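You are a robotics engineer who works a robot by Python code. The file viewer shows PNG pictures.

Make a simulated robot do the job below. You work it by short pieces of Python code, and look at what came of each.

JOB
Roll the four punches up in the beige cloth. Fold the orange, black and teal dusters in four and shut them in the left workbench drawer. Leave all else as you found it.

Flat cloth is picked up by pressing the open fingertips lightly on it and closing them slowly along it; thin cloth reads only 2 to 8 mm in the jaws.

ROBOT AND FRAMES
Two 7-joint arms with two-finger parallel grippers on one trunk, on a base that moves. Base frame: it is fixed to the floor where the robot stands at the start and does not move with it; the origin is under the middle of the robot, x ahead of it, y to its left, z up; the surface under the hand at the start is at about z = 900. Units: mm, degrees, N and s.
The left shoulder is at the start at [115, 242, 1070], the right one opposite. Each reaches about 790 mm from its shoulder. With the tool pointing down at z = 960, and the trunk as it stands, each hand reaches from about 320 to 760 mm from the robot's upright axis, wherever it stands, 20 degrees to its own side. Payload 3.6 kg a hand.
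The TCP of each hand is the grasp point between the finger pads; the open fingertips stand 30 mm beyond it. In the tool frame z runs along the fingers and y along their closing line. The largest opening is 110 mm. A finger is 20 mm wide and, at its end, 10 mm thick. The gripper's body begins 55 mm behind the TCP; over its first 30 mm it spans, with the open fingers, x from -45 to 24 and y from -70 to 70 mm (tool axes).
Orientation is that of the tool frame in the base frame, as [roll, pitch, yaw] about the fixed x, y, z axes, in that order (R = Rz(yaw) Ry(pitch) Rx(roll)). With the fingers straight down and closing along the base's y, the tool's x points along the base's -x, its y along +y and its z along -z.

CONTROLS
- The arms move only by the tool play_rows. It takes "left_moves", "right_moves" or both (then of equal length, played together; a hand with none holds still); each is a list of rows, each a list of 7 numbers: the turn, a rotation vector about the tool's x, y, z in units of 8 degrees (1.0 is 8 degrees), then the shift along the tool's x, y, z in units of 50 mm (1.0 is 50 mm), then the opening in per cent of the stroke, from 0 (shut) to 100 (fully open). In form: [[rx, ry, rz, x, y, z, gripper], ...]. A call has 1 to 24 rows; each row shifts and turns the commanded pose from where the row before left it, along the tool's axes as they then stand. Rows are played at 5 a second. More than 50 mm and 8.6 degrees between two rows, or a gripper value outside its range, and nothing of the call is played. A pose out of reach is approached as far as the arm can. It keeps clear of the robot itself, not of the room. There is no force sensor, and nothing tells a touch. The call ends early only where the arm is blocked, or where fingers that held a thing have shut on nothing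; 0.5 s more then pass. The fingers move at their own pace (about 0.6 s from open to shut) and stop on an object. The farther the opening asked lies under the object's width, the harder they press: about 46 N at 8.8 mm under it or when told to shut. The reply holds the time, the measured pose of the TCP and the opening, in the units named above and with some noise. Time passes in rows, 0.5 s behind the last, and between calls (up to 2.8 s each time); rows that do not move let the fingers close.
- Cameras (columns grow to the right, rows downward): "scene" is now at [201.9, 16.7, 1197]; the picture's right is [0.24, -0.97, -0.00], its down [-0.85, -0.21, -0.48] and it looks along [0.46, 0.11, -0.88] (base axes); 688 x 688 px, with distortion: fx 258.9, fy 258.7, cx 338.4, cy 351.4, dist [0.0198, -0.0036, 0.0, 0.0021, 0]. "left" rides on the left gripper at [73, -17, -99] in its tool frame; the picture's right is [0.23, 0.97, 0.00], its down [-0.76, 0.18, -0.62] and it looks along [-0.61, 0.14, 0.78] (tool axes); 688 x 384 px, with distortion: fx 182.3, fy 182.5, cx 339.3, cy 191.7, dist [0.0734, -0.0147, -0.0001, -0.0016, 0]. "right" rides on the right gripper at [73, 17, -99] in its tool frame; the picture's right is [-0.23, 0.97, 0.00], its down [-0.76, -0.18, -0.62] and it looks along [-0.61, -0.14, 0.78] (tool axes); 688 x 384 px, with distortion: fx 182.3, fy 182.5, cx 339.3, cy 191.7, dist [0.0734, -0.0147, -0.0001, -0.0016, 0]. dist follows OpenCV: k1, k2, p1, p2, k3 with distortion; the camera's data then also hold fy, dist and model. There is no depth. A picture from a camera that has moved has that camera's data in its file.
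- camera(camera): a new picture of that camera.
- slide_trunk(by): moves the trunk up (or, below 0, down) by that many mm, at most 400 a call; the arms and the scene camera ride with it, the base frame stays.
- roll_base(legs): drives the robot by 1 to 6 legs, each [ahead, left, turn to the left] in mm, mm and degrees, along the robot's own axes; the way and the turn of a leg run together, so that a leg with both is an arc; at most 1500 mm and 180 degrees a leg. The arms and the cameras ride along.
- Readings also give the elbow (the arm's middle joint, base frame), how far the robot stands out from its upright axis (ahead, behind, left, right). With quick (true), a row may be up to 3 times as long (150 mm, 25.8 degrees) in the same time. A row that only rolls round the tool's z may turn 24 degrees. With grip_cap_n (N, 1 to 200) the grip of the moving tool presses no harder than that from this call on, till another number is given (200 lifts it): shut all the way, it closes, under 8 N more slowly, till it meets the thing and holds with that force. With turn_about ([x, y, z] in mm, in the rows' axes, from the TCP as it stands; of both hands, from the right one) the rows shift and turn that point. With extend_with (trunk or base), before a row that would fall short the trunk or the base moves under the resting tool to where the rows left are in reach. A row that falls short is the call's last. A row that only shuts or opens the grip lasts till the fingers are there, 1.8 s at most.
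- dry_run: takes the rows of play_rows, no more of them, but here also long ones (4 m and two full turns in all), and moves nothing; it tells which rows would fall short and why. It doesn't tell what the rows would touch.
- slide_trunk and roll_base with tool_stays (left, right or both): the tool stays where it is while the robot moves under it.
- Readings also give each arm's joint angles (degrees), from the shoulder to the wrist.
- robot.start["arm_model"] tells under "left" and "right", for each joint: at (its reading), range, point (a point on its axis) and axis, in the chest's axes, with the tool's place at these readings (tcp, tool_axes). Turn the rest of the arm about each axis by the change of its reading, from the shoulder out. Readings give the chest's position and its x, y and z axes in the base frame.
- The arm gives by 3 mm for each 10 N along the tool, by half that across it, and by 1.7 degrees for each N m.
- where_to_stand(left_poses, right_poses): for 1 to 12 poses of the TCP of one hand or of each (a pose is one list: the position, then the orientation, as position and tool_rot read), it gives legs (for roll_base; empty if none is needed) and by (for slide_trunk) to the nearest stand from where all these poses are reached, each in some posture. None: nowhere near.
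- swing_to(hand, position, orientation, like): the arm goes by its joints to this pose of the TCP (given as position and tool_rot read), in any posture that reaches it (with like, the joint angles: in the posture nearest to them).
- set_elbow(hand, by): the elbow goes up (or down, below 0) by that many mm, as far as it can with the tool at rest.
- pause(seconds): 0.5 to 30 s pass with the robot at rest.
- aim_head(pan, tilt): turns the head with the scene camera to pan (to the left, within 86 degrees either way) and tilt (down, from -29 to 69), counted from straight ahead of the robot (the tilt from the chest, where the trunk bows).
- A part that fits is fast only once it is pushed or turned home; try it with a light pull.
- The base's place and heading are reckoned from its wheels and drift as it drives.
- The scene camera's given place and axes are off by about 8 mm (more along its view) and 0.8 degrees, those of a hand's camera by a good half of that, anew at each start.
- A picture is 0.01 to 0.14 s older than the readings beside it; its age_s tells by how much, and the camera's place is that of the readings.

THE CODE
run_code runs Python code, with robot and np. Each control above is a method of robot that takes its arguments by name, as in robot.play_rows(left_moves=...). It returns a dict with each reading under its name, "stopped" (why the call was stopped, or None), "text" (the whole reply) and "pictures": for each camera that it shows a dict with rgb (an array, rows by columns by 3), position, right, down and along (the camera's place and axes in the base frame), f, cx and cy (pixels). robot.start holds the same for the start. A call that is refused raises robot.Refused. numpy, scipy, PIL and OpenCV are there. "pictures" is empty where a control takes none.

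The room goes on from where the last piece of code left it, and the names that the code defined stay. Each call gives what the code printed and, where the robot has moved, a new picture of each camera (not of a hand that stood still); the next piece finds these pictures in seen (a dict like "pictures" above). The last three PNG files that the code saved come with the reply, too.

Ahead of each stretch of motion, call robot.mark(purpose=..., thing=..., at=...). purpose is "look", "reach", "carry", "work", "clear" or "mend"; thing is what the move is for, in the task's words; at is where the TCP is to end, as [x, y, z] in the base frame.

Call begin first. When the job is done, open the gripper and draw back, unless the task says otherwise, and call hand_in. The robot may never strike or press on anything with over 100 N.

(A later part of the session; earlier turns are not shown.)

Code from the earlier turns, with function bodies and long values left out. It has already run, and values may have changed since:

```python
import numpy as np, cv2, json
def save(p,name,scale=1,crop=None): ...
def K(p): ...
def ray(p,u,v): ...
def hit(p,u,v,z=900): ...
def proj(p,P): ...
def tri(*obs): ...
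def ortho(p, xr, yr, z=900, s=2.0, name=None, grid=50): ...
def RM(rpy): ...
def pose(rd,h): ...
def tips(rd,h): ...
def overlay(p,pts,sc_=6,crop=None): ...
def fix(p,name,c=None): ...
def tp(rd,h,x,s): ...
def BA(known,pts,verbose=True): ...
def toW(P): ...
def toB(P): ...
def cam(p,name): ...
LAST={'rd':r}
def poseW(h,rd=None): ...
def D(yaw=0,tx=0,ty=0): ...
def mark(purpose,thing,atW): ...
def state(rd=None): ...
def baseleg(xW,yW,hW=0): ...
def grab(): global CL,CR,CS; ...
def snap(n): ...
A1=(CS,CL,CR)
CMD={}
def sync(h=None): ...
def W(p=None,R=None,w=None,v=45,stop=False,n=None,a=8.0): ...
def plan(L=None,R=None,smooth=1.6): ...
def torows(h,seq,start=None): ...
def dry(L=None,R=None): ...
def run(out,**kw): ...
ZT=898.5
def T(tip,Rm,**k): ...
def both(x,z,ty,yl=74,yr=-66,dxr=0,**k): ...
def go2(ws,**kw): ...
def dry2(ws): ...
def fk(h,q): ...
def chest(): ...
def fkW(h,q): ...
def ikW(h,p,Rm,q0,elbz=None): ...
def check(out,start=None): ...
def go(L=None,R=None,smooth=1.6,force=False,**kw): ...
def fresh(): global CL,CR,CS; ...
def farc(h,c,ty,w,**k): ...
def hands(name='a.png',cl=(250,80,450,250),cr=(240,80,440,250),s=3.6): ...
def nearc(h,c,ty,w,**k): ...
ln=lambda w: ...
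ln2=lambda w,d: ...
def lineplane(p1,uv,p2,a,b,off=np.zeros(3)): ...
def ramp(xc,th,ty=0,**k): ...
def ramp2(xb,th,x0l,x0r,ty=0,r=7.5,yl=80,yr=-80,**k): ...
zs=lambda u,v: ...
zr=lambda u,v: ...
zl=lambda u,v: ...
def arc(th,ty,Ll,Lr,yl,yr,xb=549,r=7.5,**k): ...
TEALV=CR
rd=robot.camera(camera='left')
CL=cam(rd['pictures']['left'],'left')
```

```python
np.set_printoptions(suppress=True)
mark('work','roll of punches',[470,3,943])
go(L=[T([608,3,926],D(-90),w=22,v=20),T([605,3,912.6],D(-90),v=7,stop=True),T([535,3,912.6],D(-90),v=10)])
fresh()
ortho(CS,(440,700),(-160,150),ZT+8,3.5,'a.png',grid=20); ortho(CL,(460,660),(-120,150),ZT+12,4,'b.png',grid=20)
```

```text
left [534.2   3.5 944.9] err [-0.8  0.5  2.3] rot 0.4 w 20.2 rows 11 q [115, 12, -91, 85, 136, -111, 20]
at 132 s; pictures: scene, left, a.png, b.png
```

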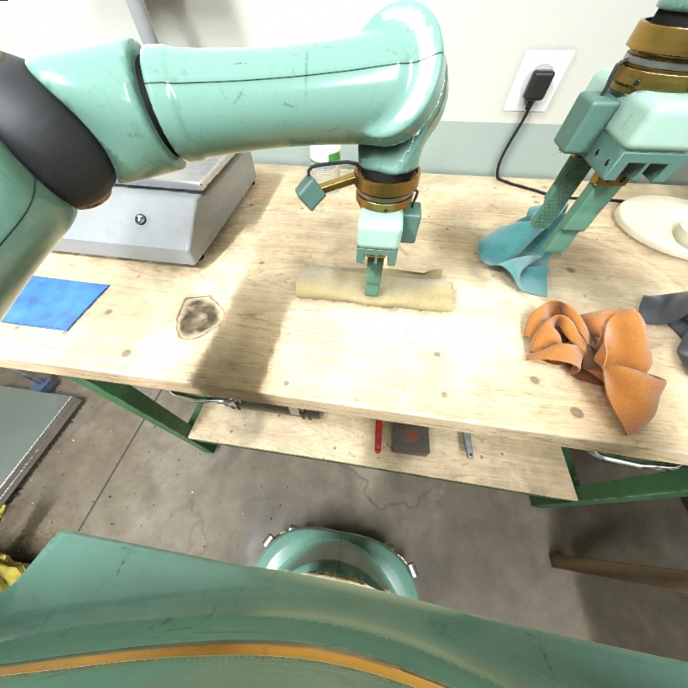

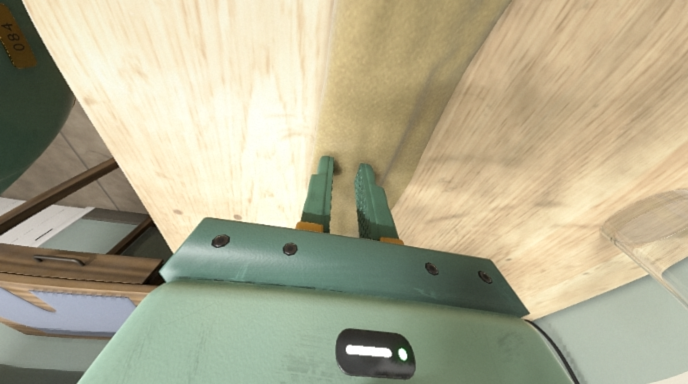

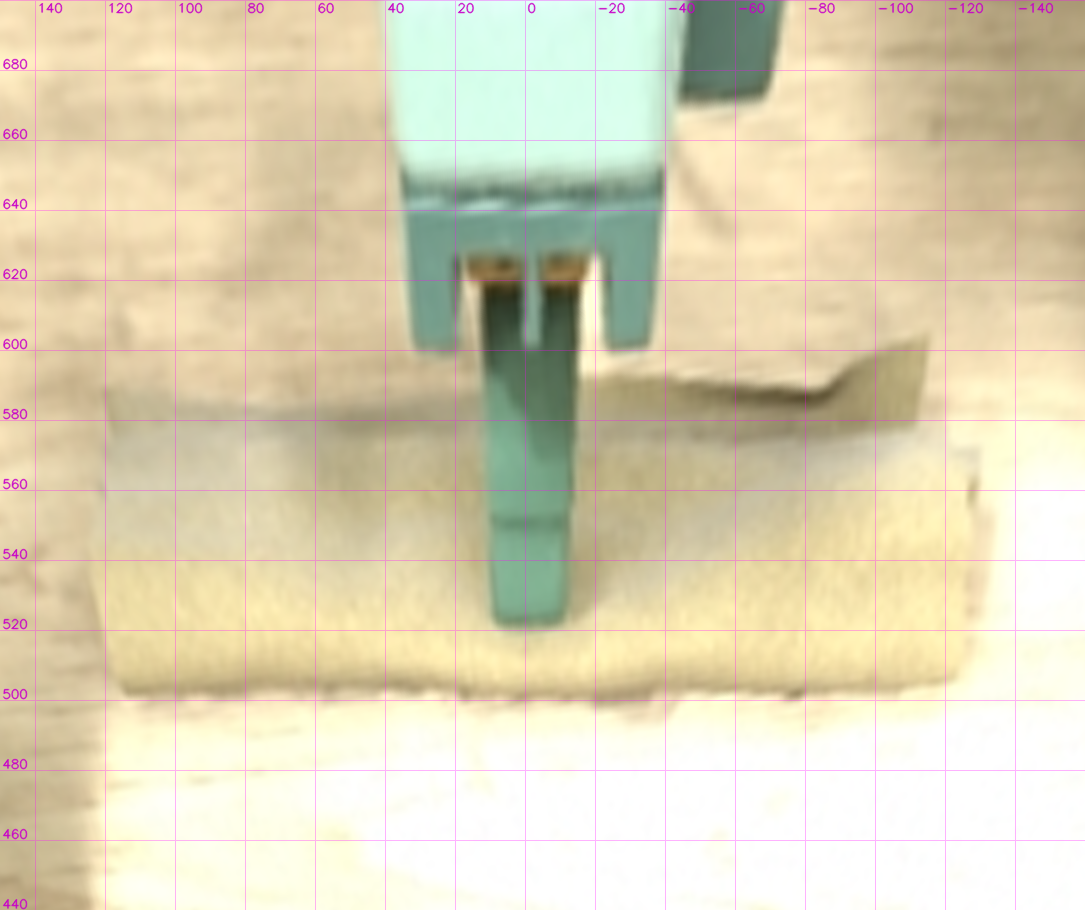

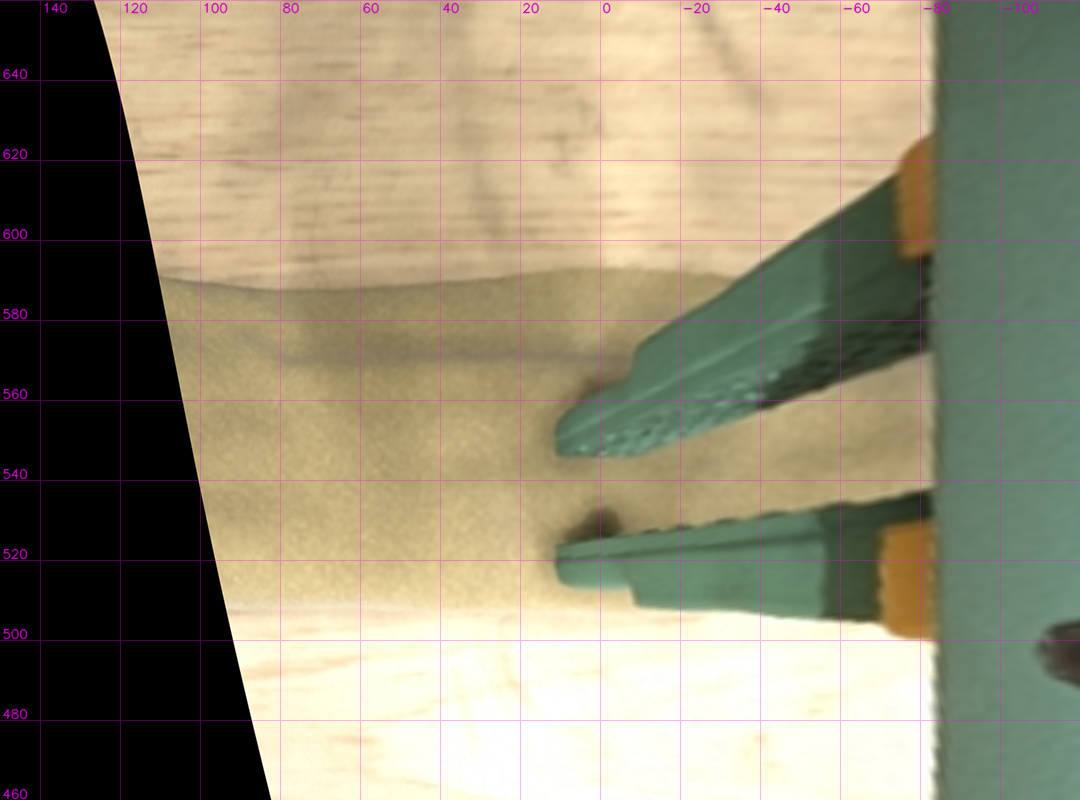

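```python
go(L=[T([473,3,913.2],D(-90),v=11,stop=True),T([476,3,932],D(-90),v=18),T([536,3,932],D(-90),v=35)])
fresh()
ortho(CS,(400,640),(-160,150),ZT+8,3.5,'a.png',grid=20); ortho(CL,(420,620),(-120,150),ZT+12,4,'b.png',grid=20)
```

```text
left [535.8   3.6 962.5] err [-0.2  0.6  0.5] rot 0.2 w 20.6 rows 9 q [118, 11, -91, 84, 139, -113, 20]
at 135 s; pictures: scene, left, a.png, b.png
```

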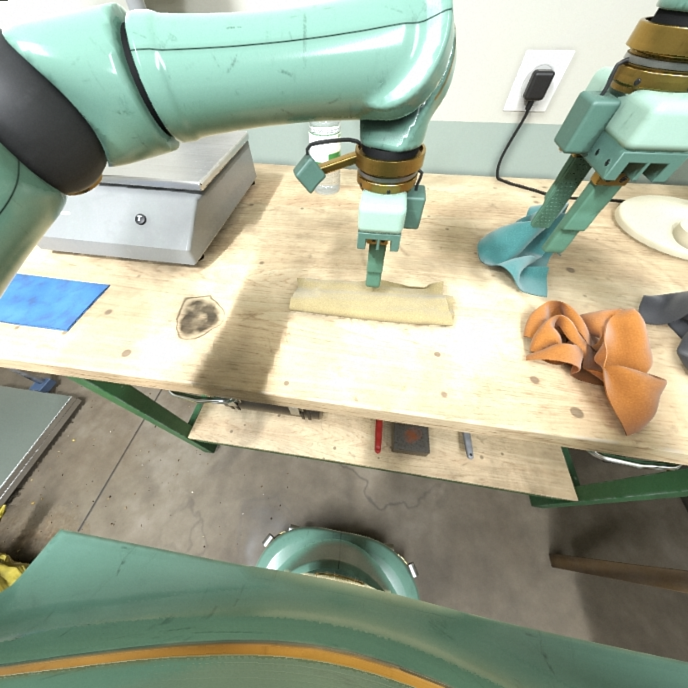

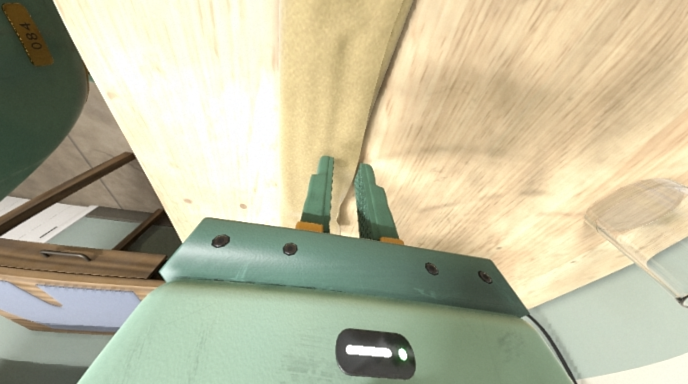

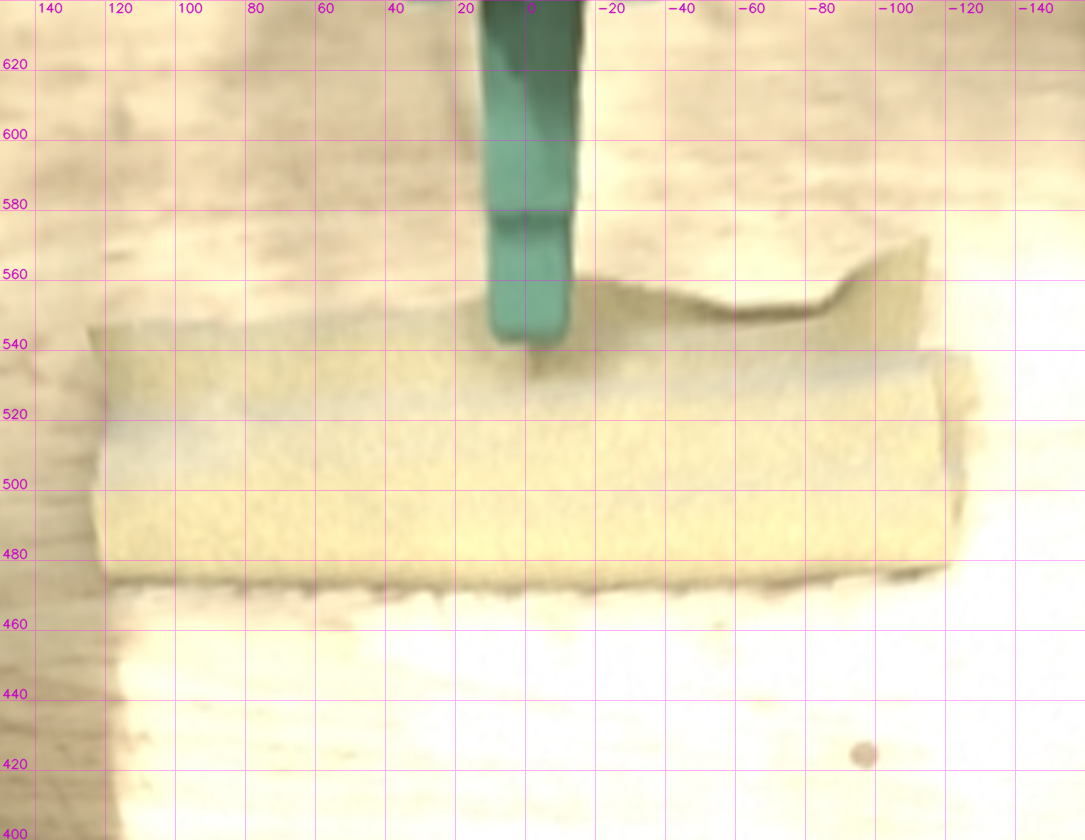

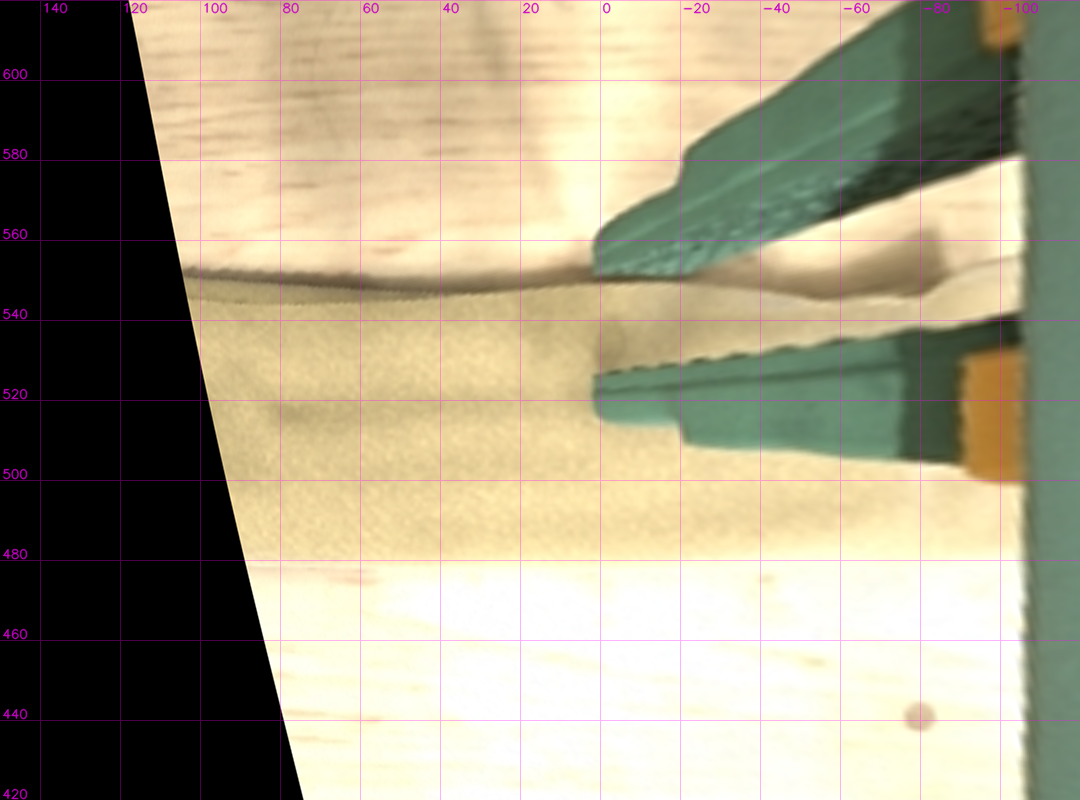

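```python
save(CR,'a.png',7,(330,130,470,240)); save(CL,'b.png',3.4,(230,0,490,260)); save(CS,'c.png',6,(275,250,465,345))
```

```text
at 135 s; pictures: a.png, b.png, c.png
```

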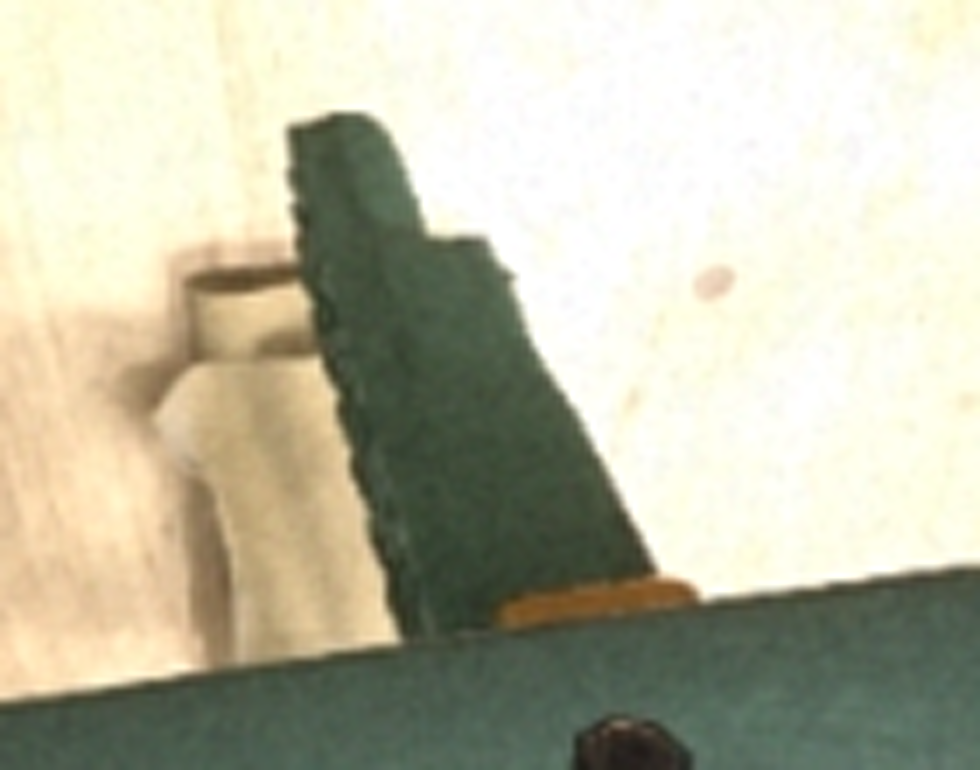

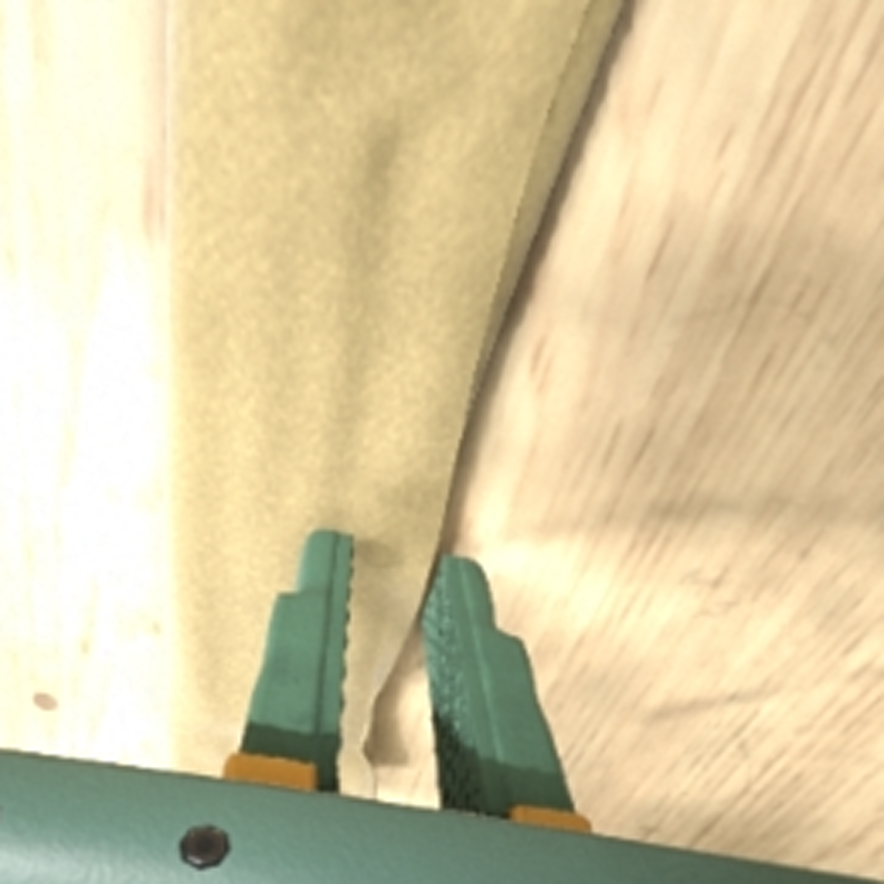

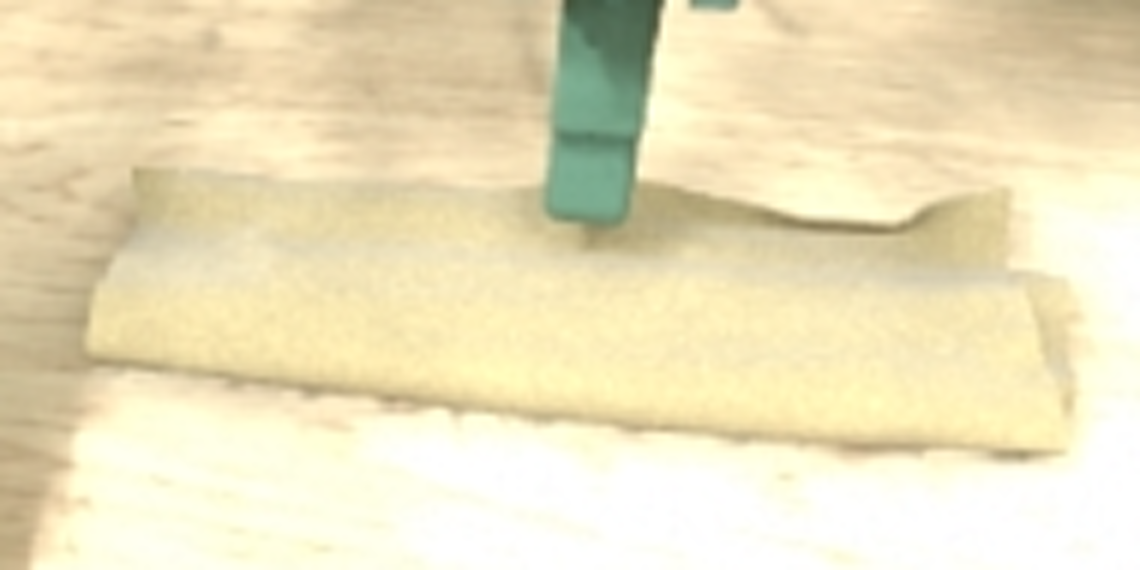

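```python
go(L=[T([545,3,924],D(-90),v=14),T([544,3,913.4],D(-90),v=7,stop=True),T([434,3,913.8],D(-90),v=11,stop=True),T([437,3,935],D(-90),v=18),T([488,3,937],D(-90),v=35)])
fresh()
ortho(CS,(360,600),(-160,150),ZT+8,3.5,'a.png',grid=20); ortho(CL,(380,580),(-120,150),ZT+12,4,'b.png',grid=20)
```

```text
left [488.6   3.3 966.8] err [ 0.6  0.3 -0.2] rot 0.2 w 20.6 rows 16 q [120, 14, -92, 96, 140, -109, 27]
at 138 s; pictures: scene, left, a.png, b.png
```

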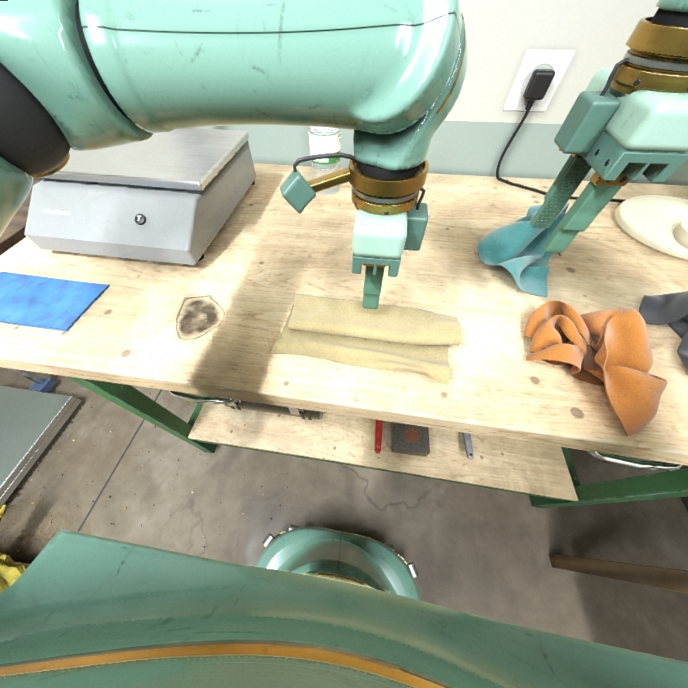

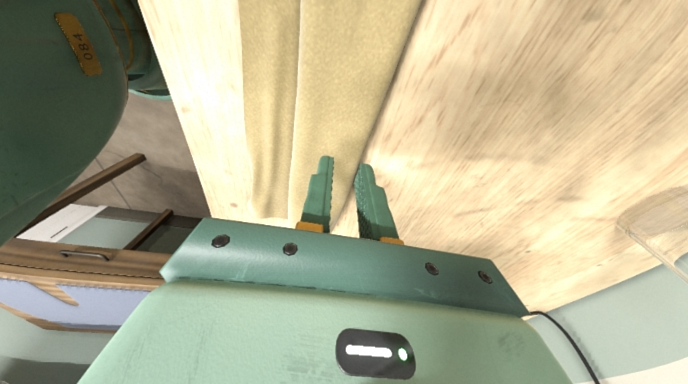

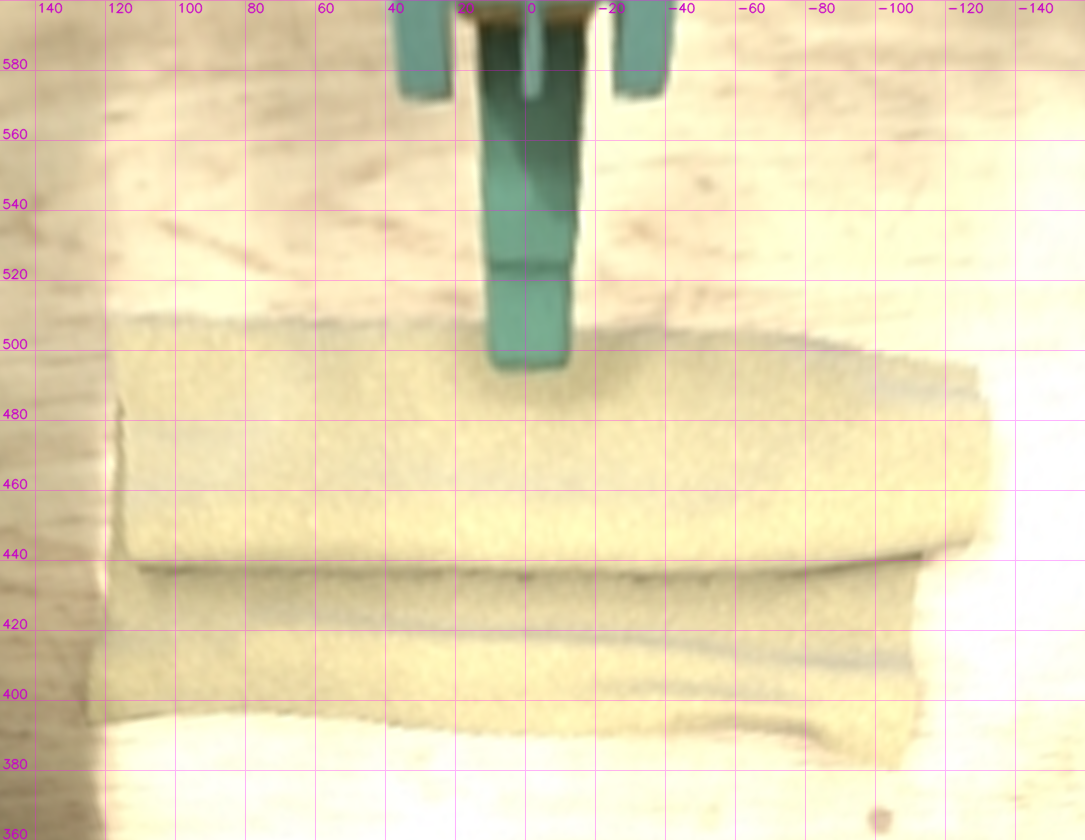

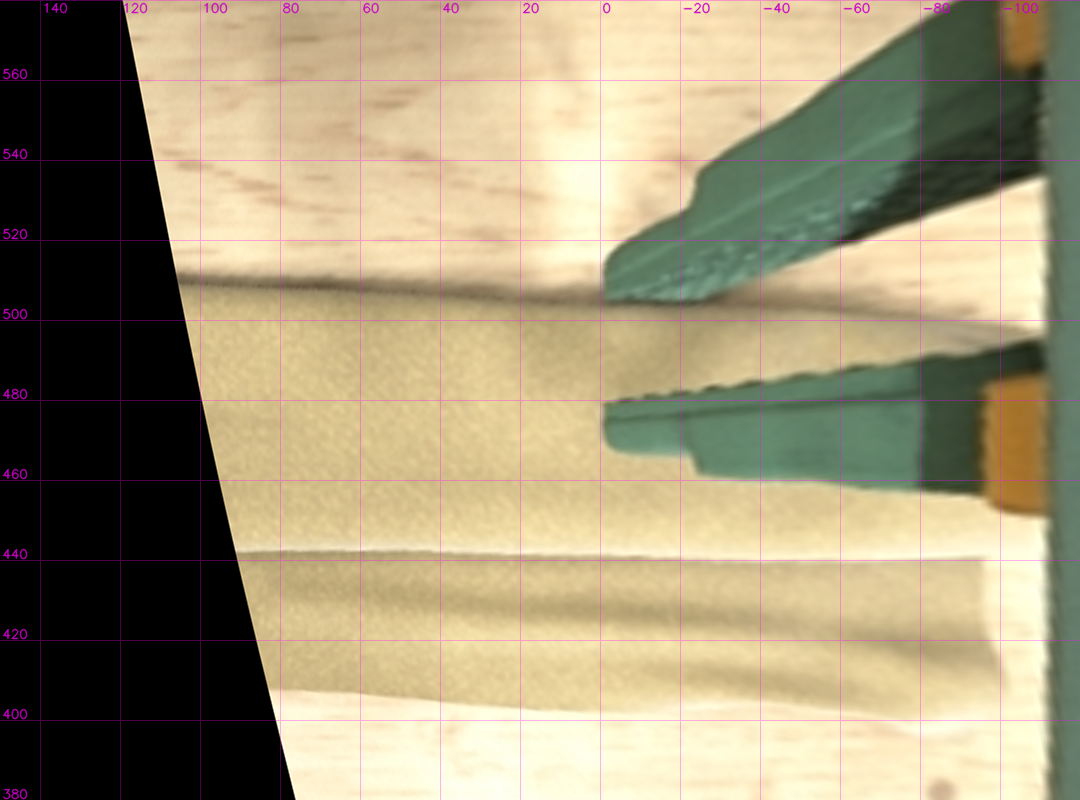

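```python
go(L=[T([499,5,924],D(-90),v=14),T([499,5,914],D(-90),v=7,stop=True),T([385,5,914.6],D(-90),v=11,stop=True),T([388,5,936],D(-90),v=18),T([436,5,938],D(-90),v=35)])
fresh()
ortho(CS,(320,560),(-160,150),ZT+8,3.5,'a.png',grid=20); ortho(CL,(330,530),(-120,150),ZT+12,4,'b.png',grid=20)
```

```text
left [435.8   5.3 968.2] err [-0.2  0.3  0.2] rot 0.3 w 20.6 rows 17 q [123, 16, -92, 107, 140, -106, 35]
at 142 s; pictures: scene, left, a.png, b.png
```

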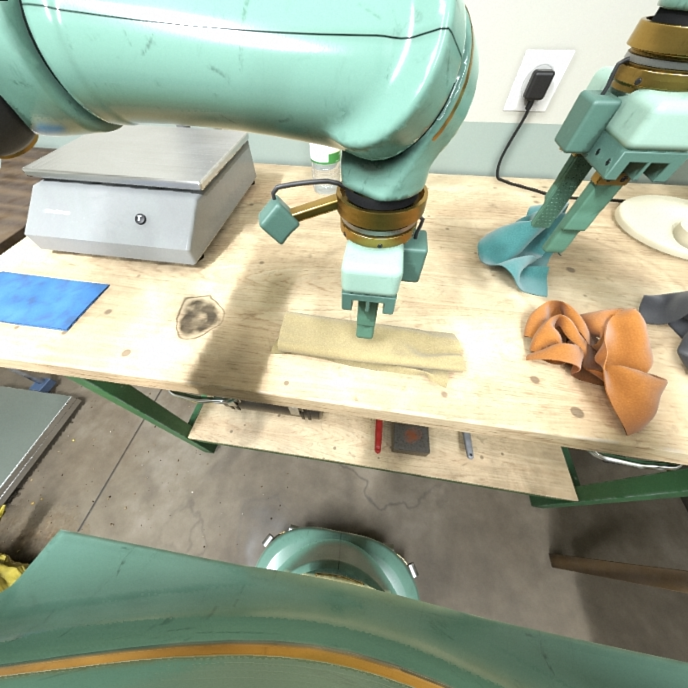

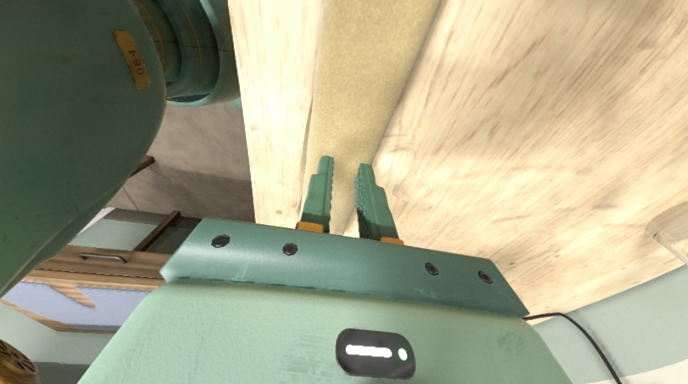

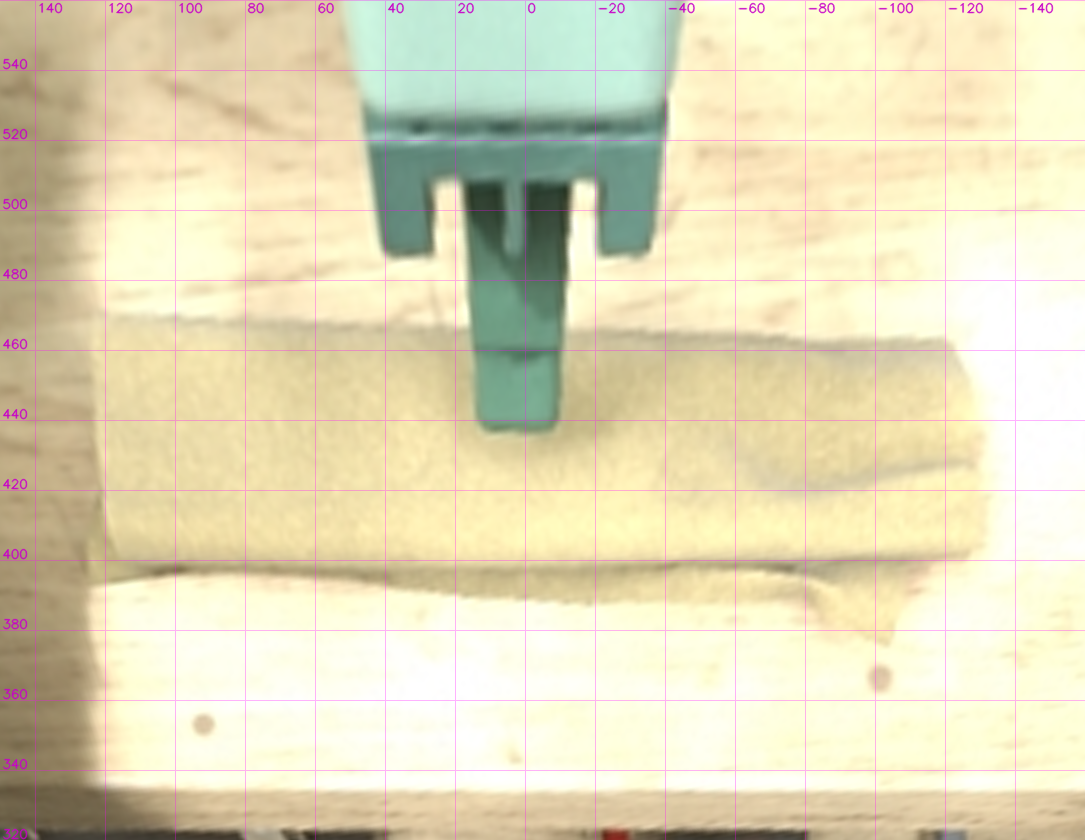

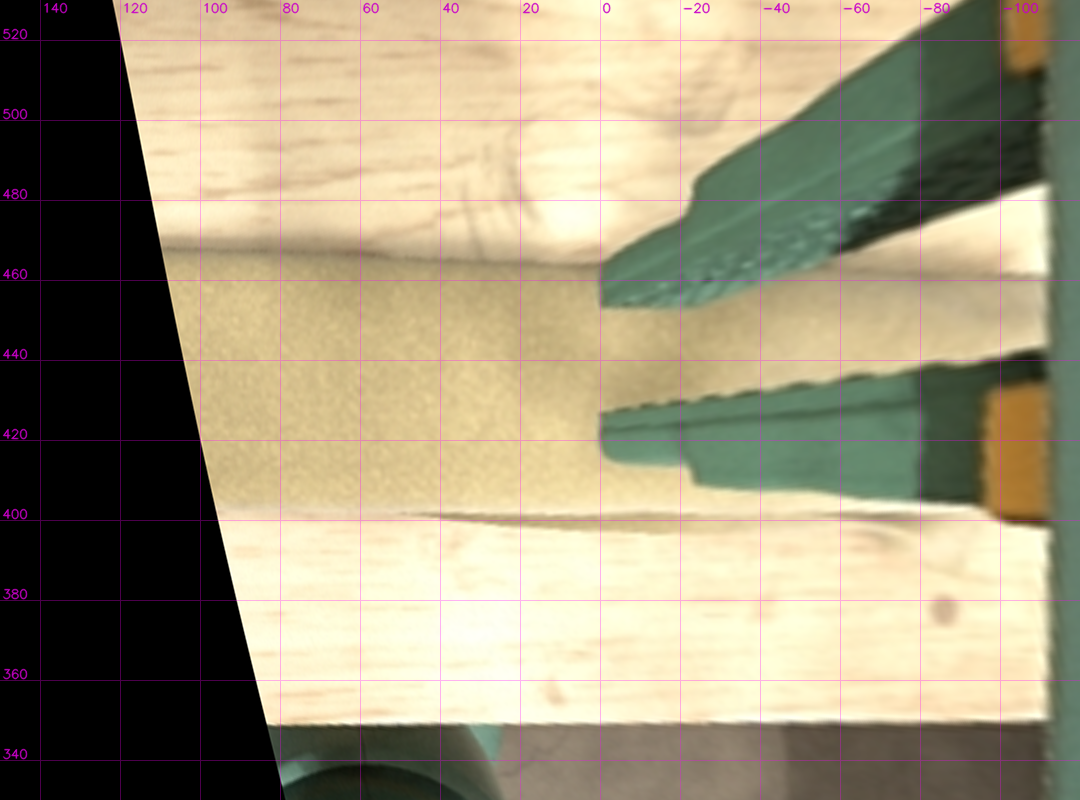

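```python
go(L=[T([455,5,927],D(-90),v=20),T([456,5,914.6],D(-90),v=7,stop=True),T([384,5,914.8],D(-90),v=10,stop=True),T([388,5,936],D(-90),v=16),T([398,4,942],D(-90),w=84,n=2)])
fresh()
ortho(CS,(320,560),(-160,150),ZT+8,3.5,'a.png',grid=20); ortho(CL,(330,530),(-120,150),ZT+12,4,'b.png',grid=20)
print(hit(CS,108,285,ZT+2).round(),hit(CS,67,330,ZT+2).round(),hit(CS,194,265,ZT).round())
```

```text
left [397.6   4.5 972. ] err [-0.4  0.5  0. ] rot 0.2 w 84.0 rows 15 q [125, 16, -92, 114, 141, -104, 41]
[489. 432. 900.] [393. 430. 900.] [561. 318. 898.]
at 145 s; pictures: scene, left, a.png, b.png
```

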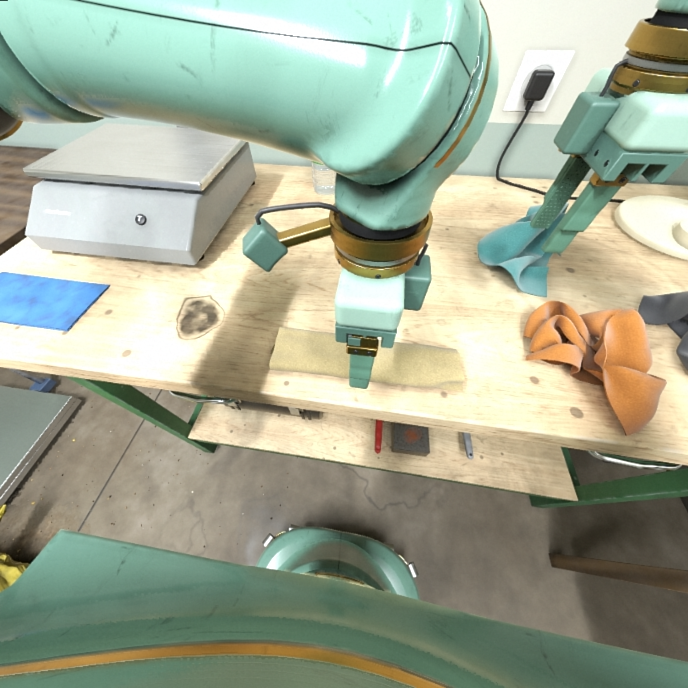

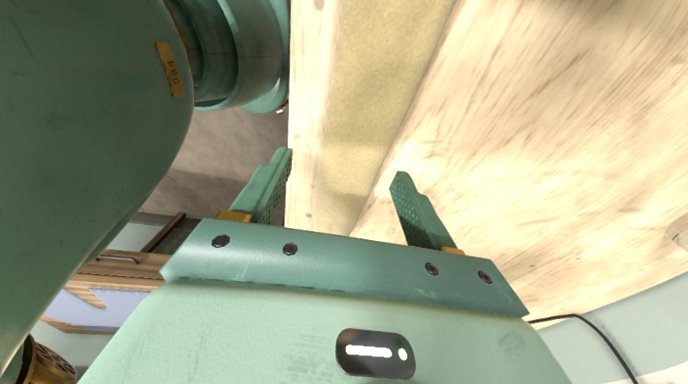

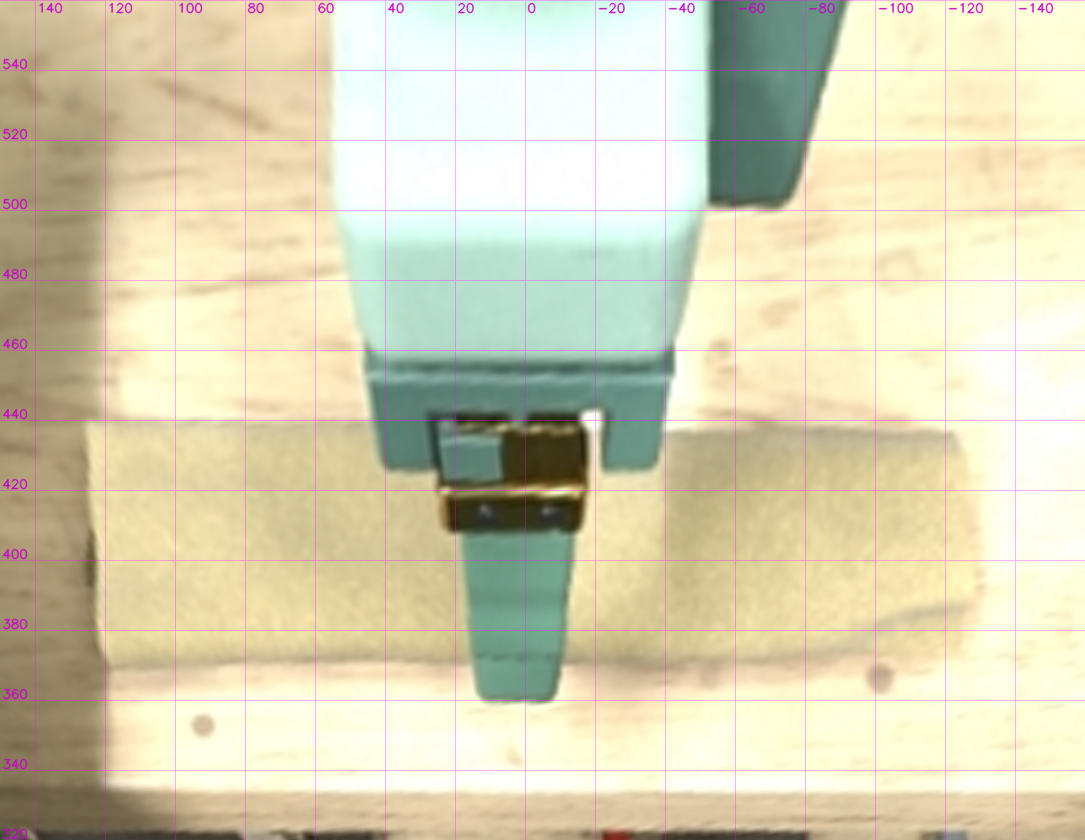

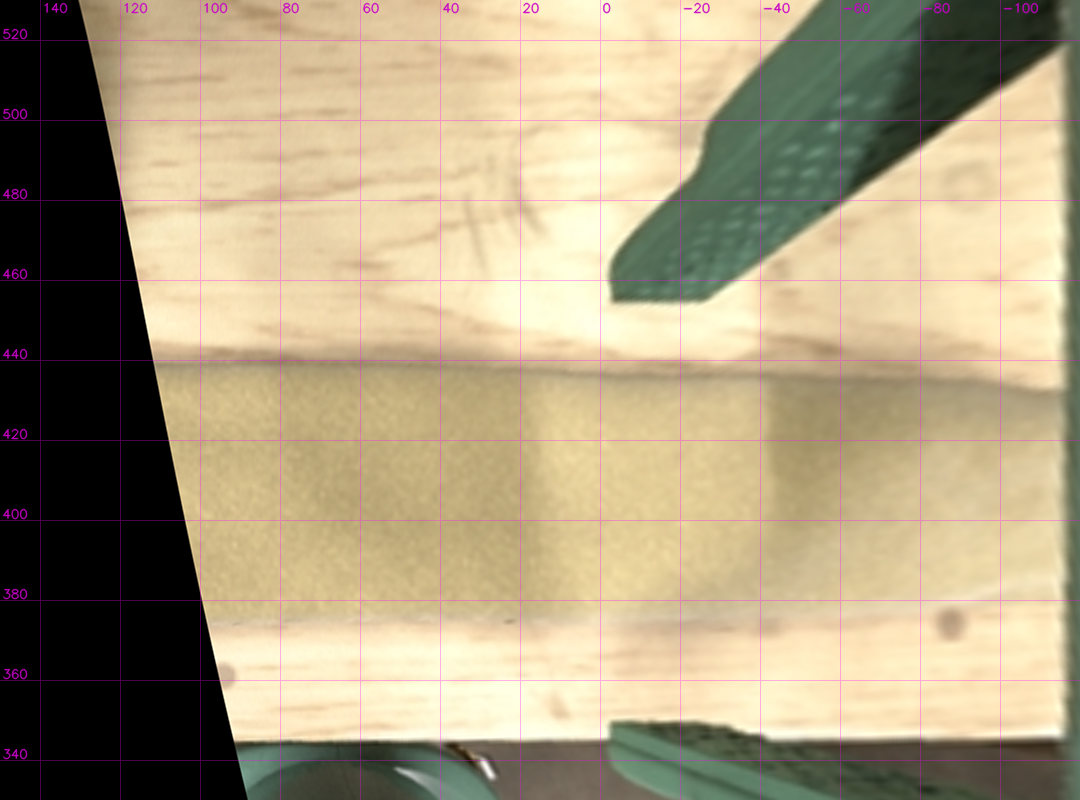

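```python
mark('carry','roll of punches',[470,296,930])
go(L=[T([406,4,918],D(-90),w=80,v=18),T([406,4,900.3],D(-90),v=9,stop=True),W(w=0),W(n=2)],grip_cap_n=9)
go(L=[T([414,30,900.3],D(-90),v=14),T([468,270,900.3],D(-90),v=26),T([470,296,900.3],D(-90),v=14)])
fresh()
save(CS,'a.png',5,(60,240,290,370))
```

```text
left [405.6   4.  930.3] err [-0.4  0.  -0. ] rot 0.3 w 54.8 rows 7 q [120, 15, -94, 114, 134, -101, 40]
left [469.4 295.9 931. ] err [-0.6 -0.1  0.7] rot 0.3 w 54.4 rows 14 q [115, 65, -92, 118, 136, -116, 2]
at 152 s; pictures: scene, left, a.png
```

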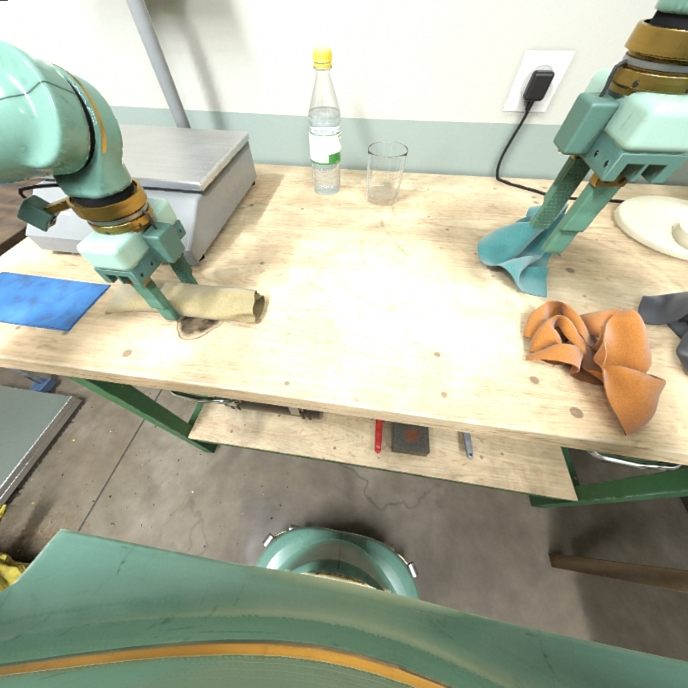

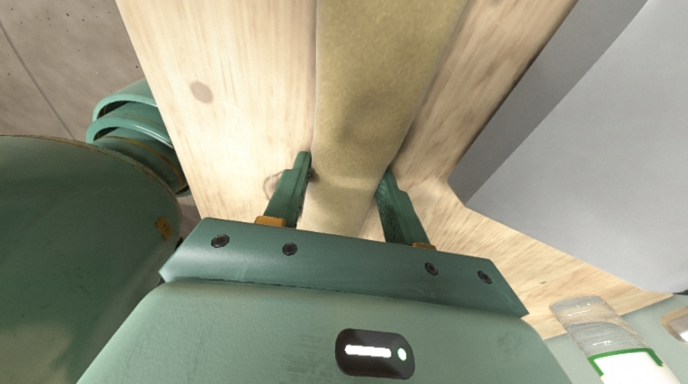

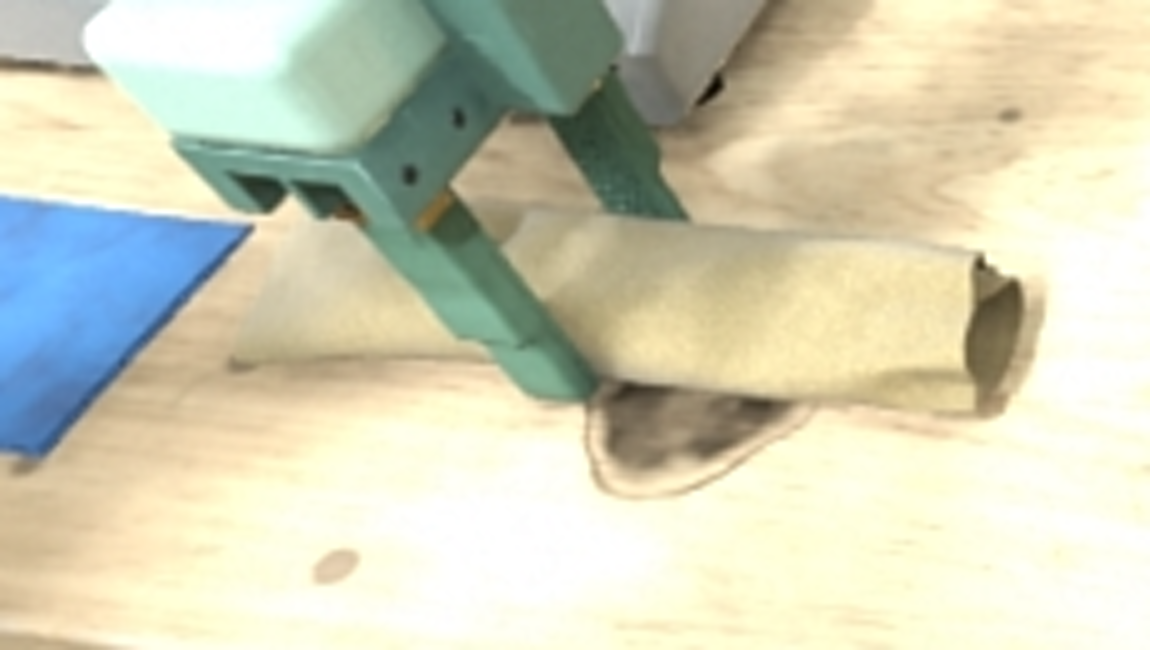

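```python
mark('work','roll of punches',[446,296,945])
go(L=[W(w=68),T([470,296,932],D(-90),v=18),T([476,296,930],D(-90),w=22,n=2),T([478,296,915],D(-90),v=8,stop=True),T([446,296,915],D(-90),v=9,stop=True)],grip_cap_n=30)
mark('clear','roll of punches',[420,215,1010])
go(L=[T([446,294,945],D(-90),v=20),T([420,215,985],D(-90),w=40)])
fresh()
ortho(CS,(330,600),(120,480),ZT+10,3,'a.png',grid=20); save(CL,'b.png',2.5,(100,0,600,260))
```

```text
left [445.4 295.5 945.5] err [-0.6 -0.5  0.5] rot 0.1 w 22.5 rows 11 q [118, 68, -92, 123, 139, -118, 6]
left [ 418.8  214.5 1014.9] err [-1.2 -0.5 -0.1] rot 0.3 w 40.5 rows 4 q [131, 55, -92, 125, 154, -120, 23]
at 156 s; pictures: scene, left, a.png, b.png
```

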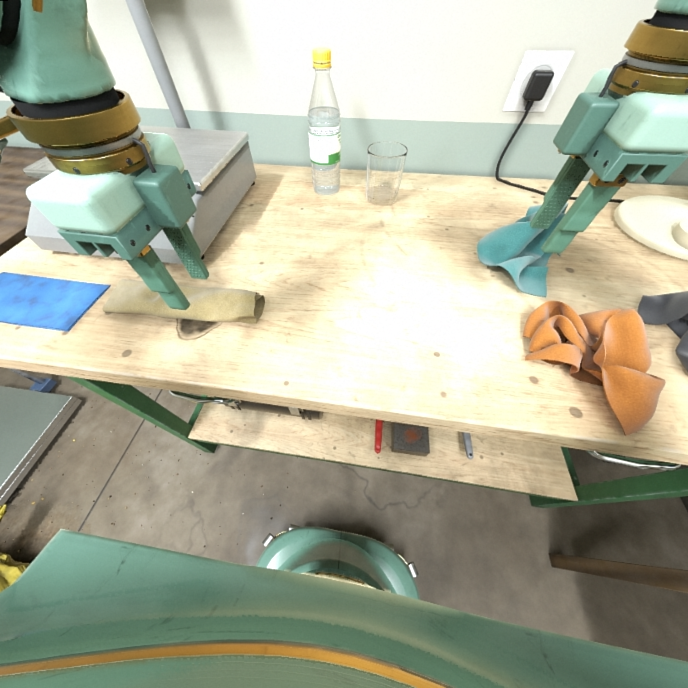

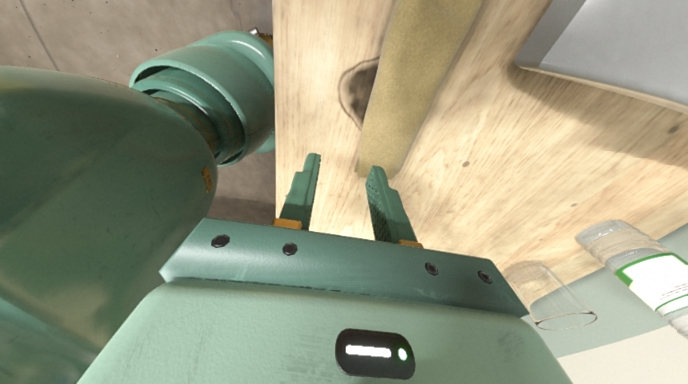

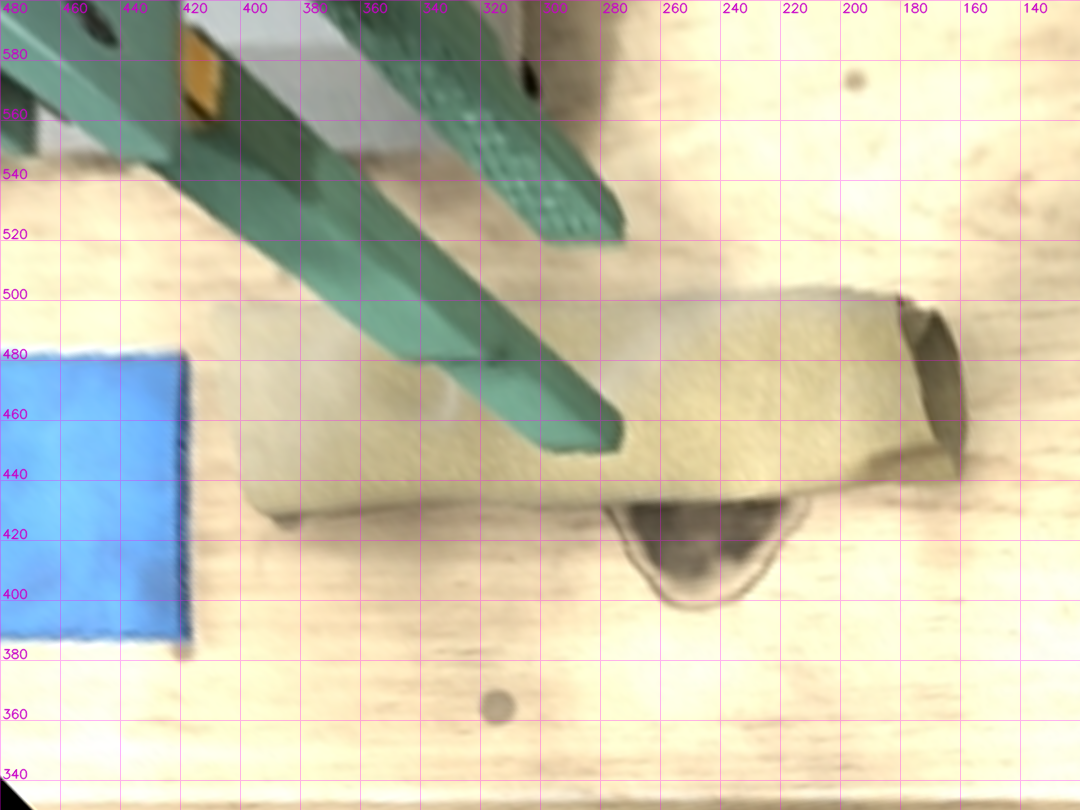

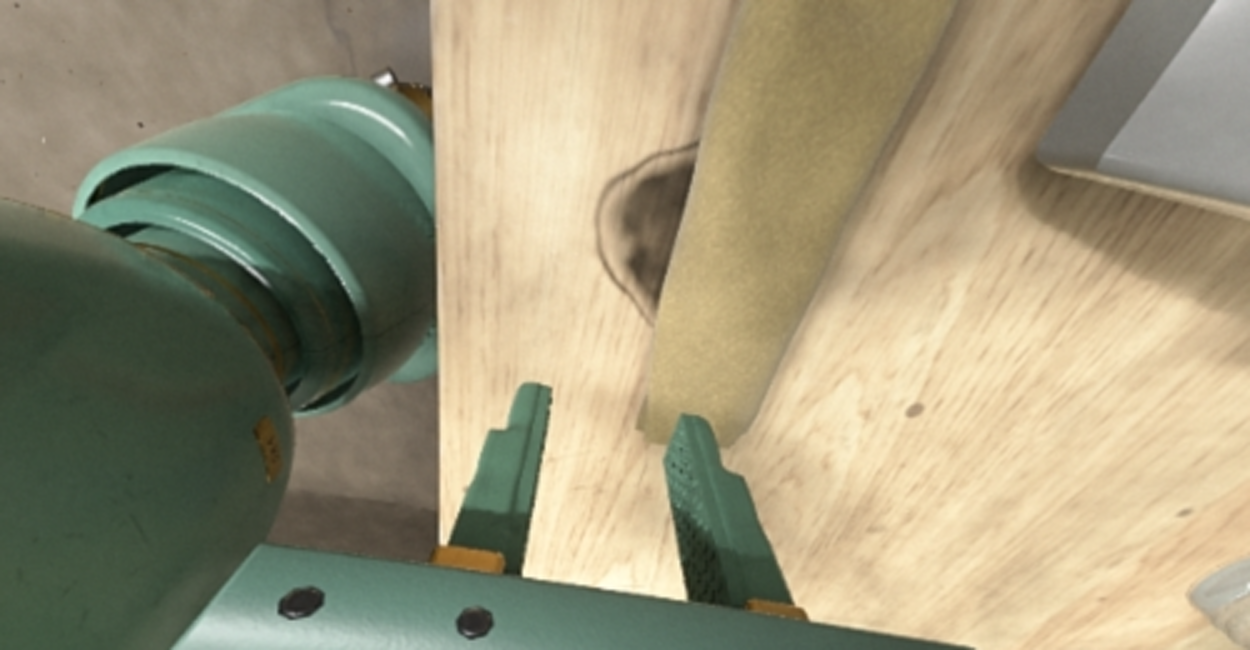

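```python
save(CS,'a.png',6,(505,280,688,445)); save(A1[2],'b.png',5,(90,50,320,240)); save(TEALV,'c.png',3,(20,0,510,170))
```

```text
at 156 s; pictures: a.png, b.png, c.png
```

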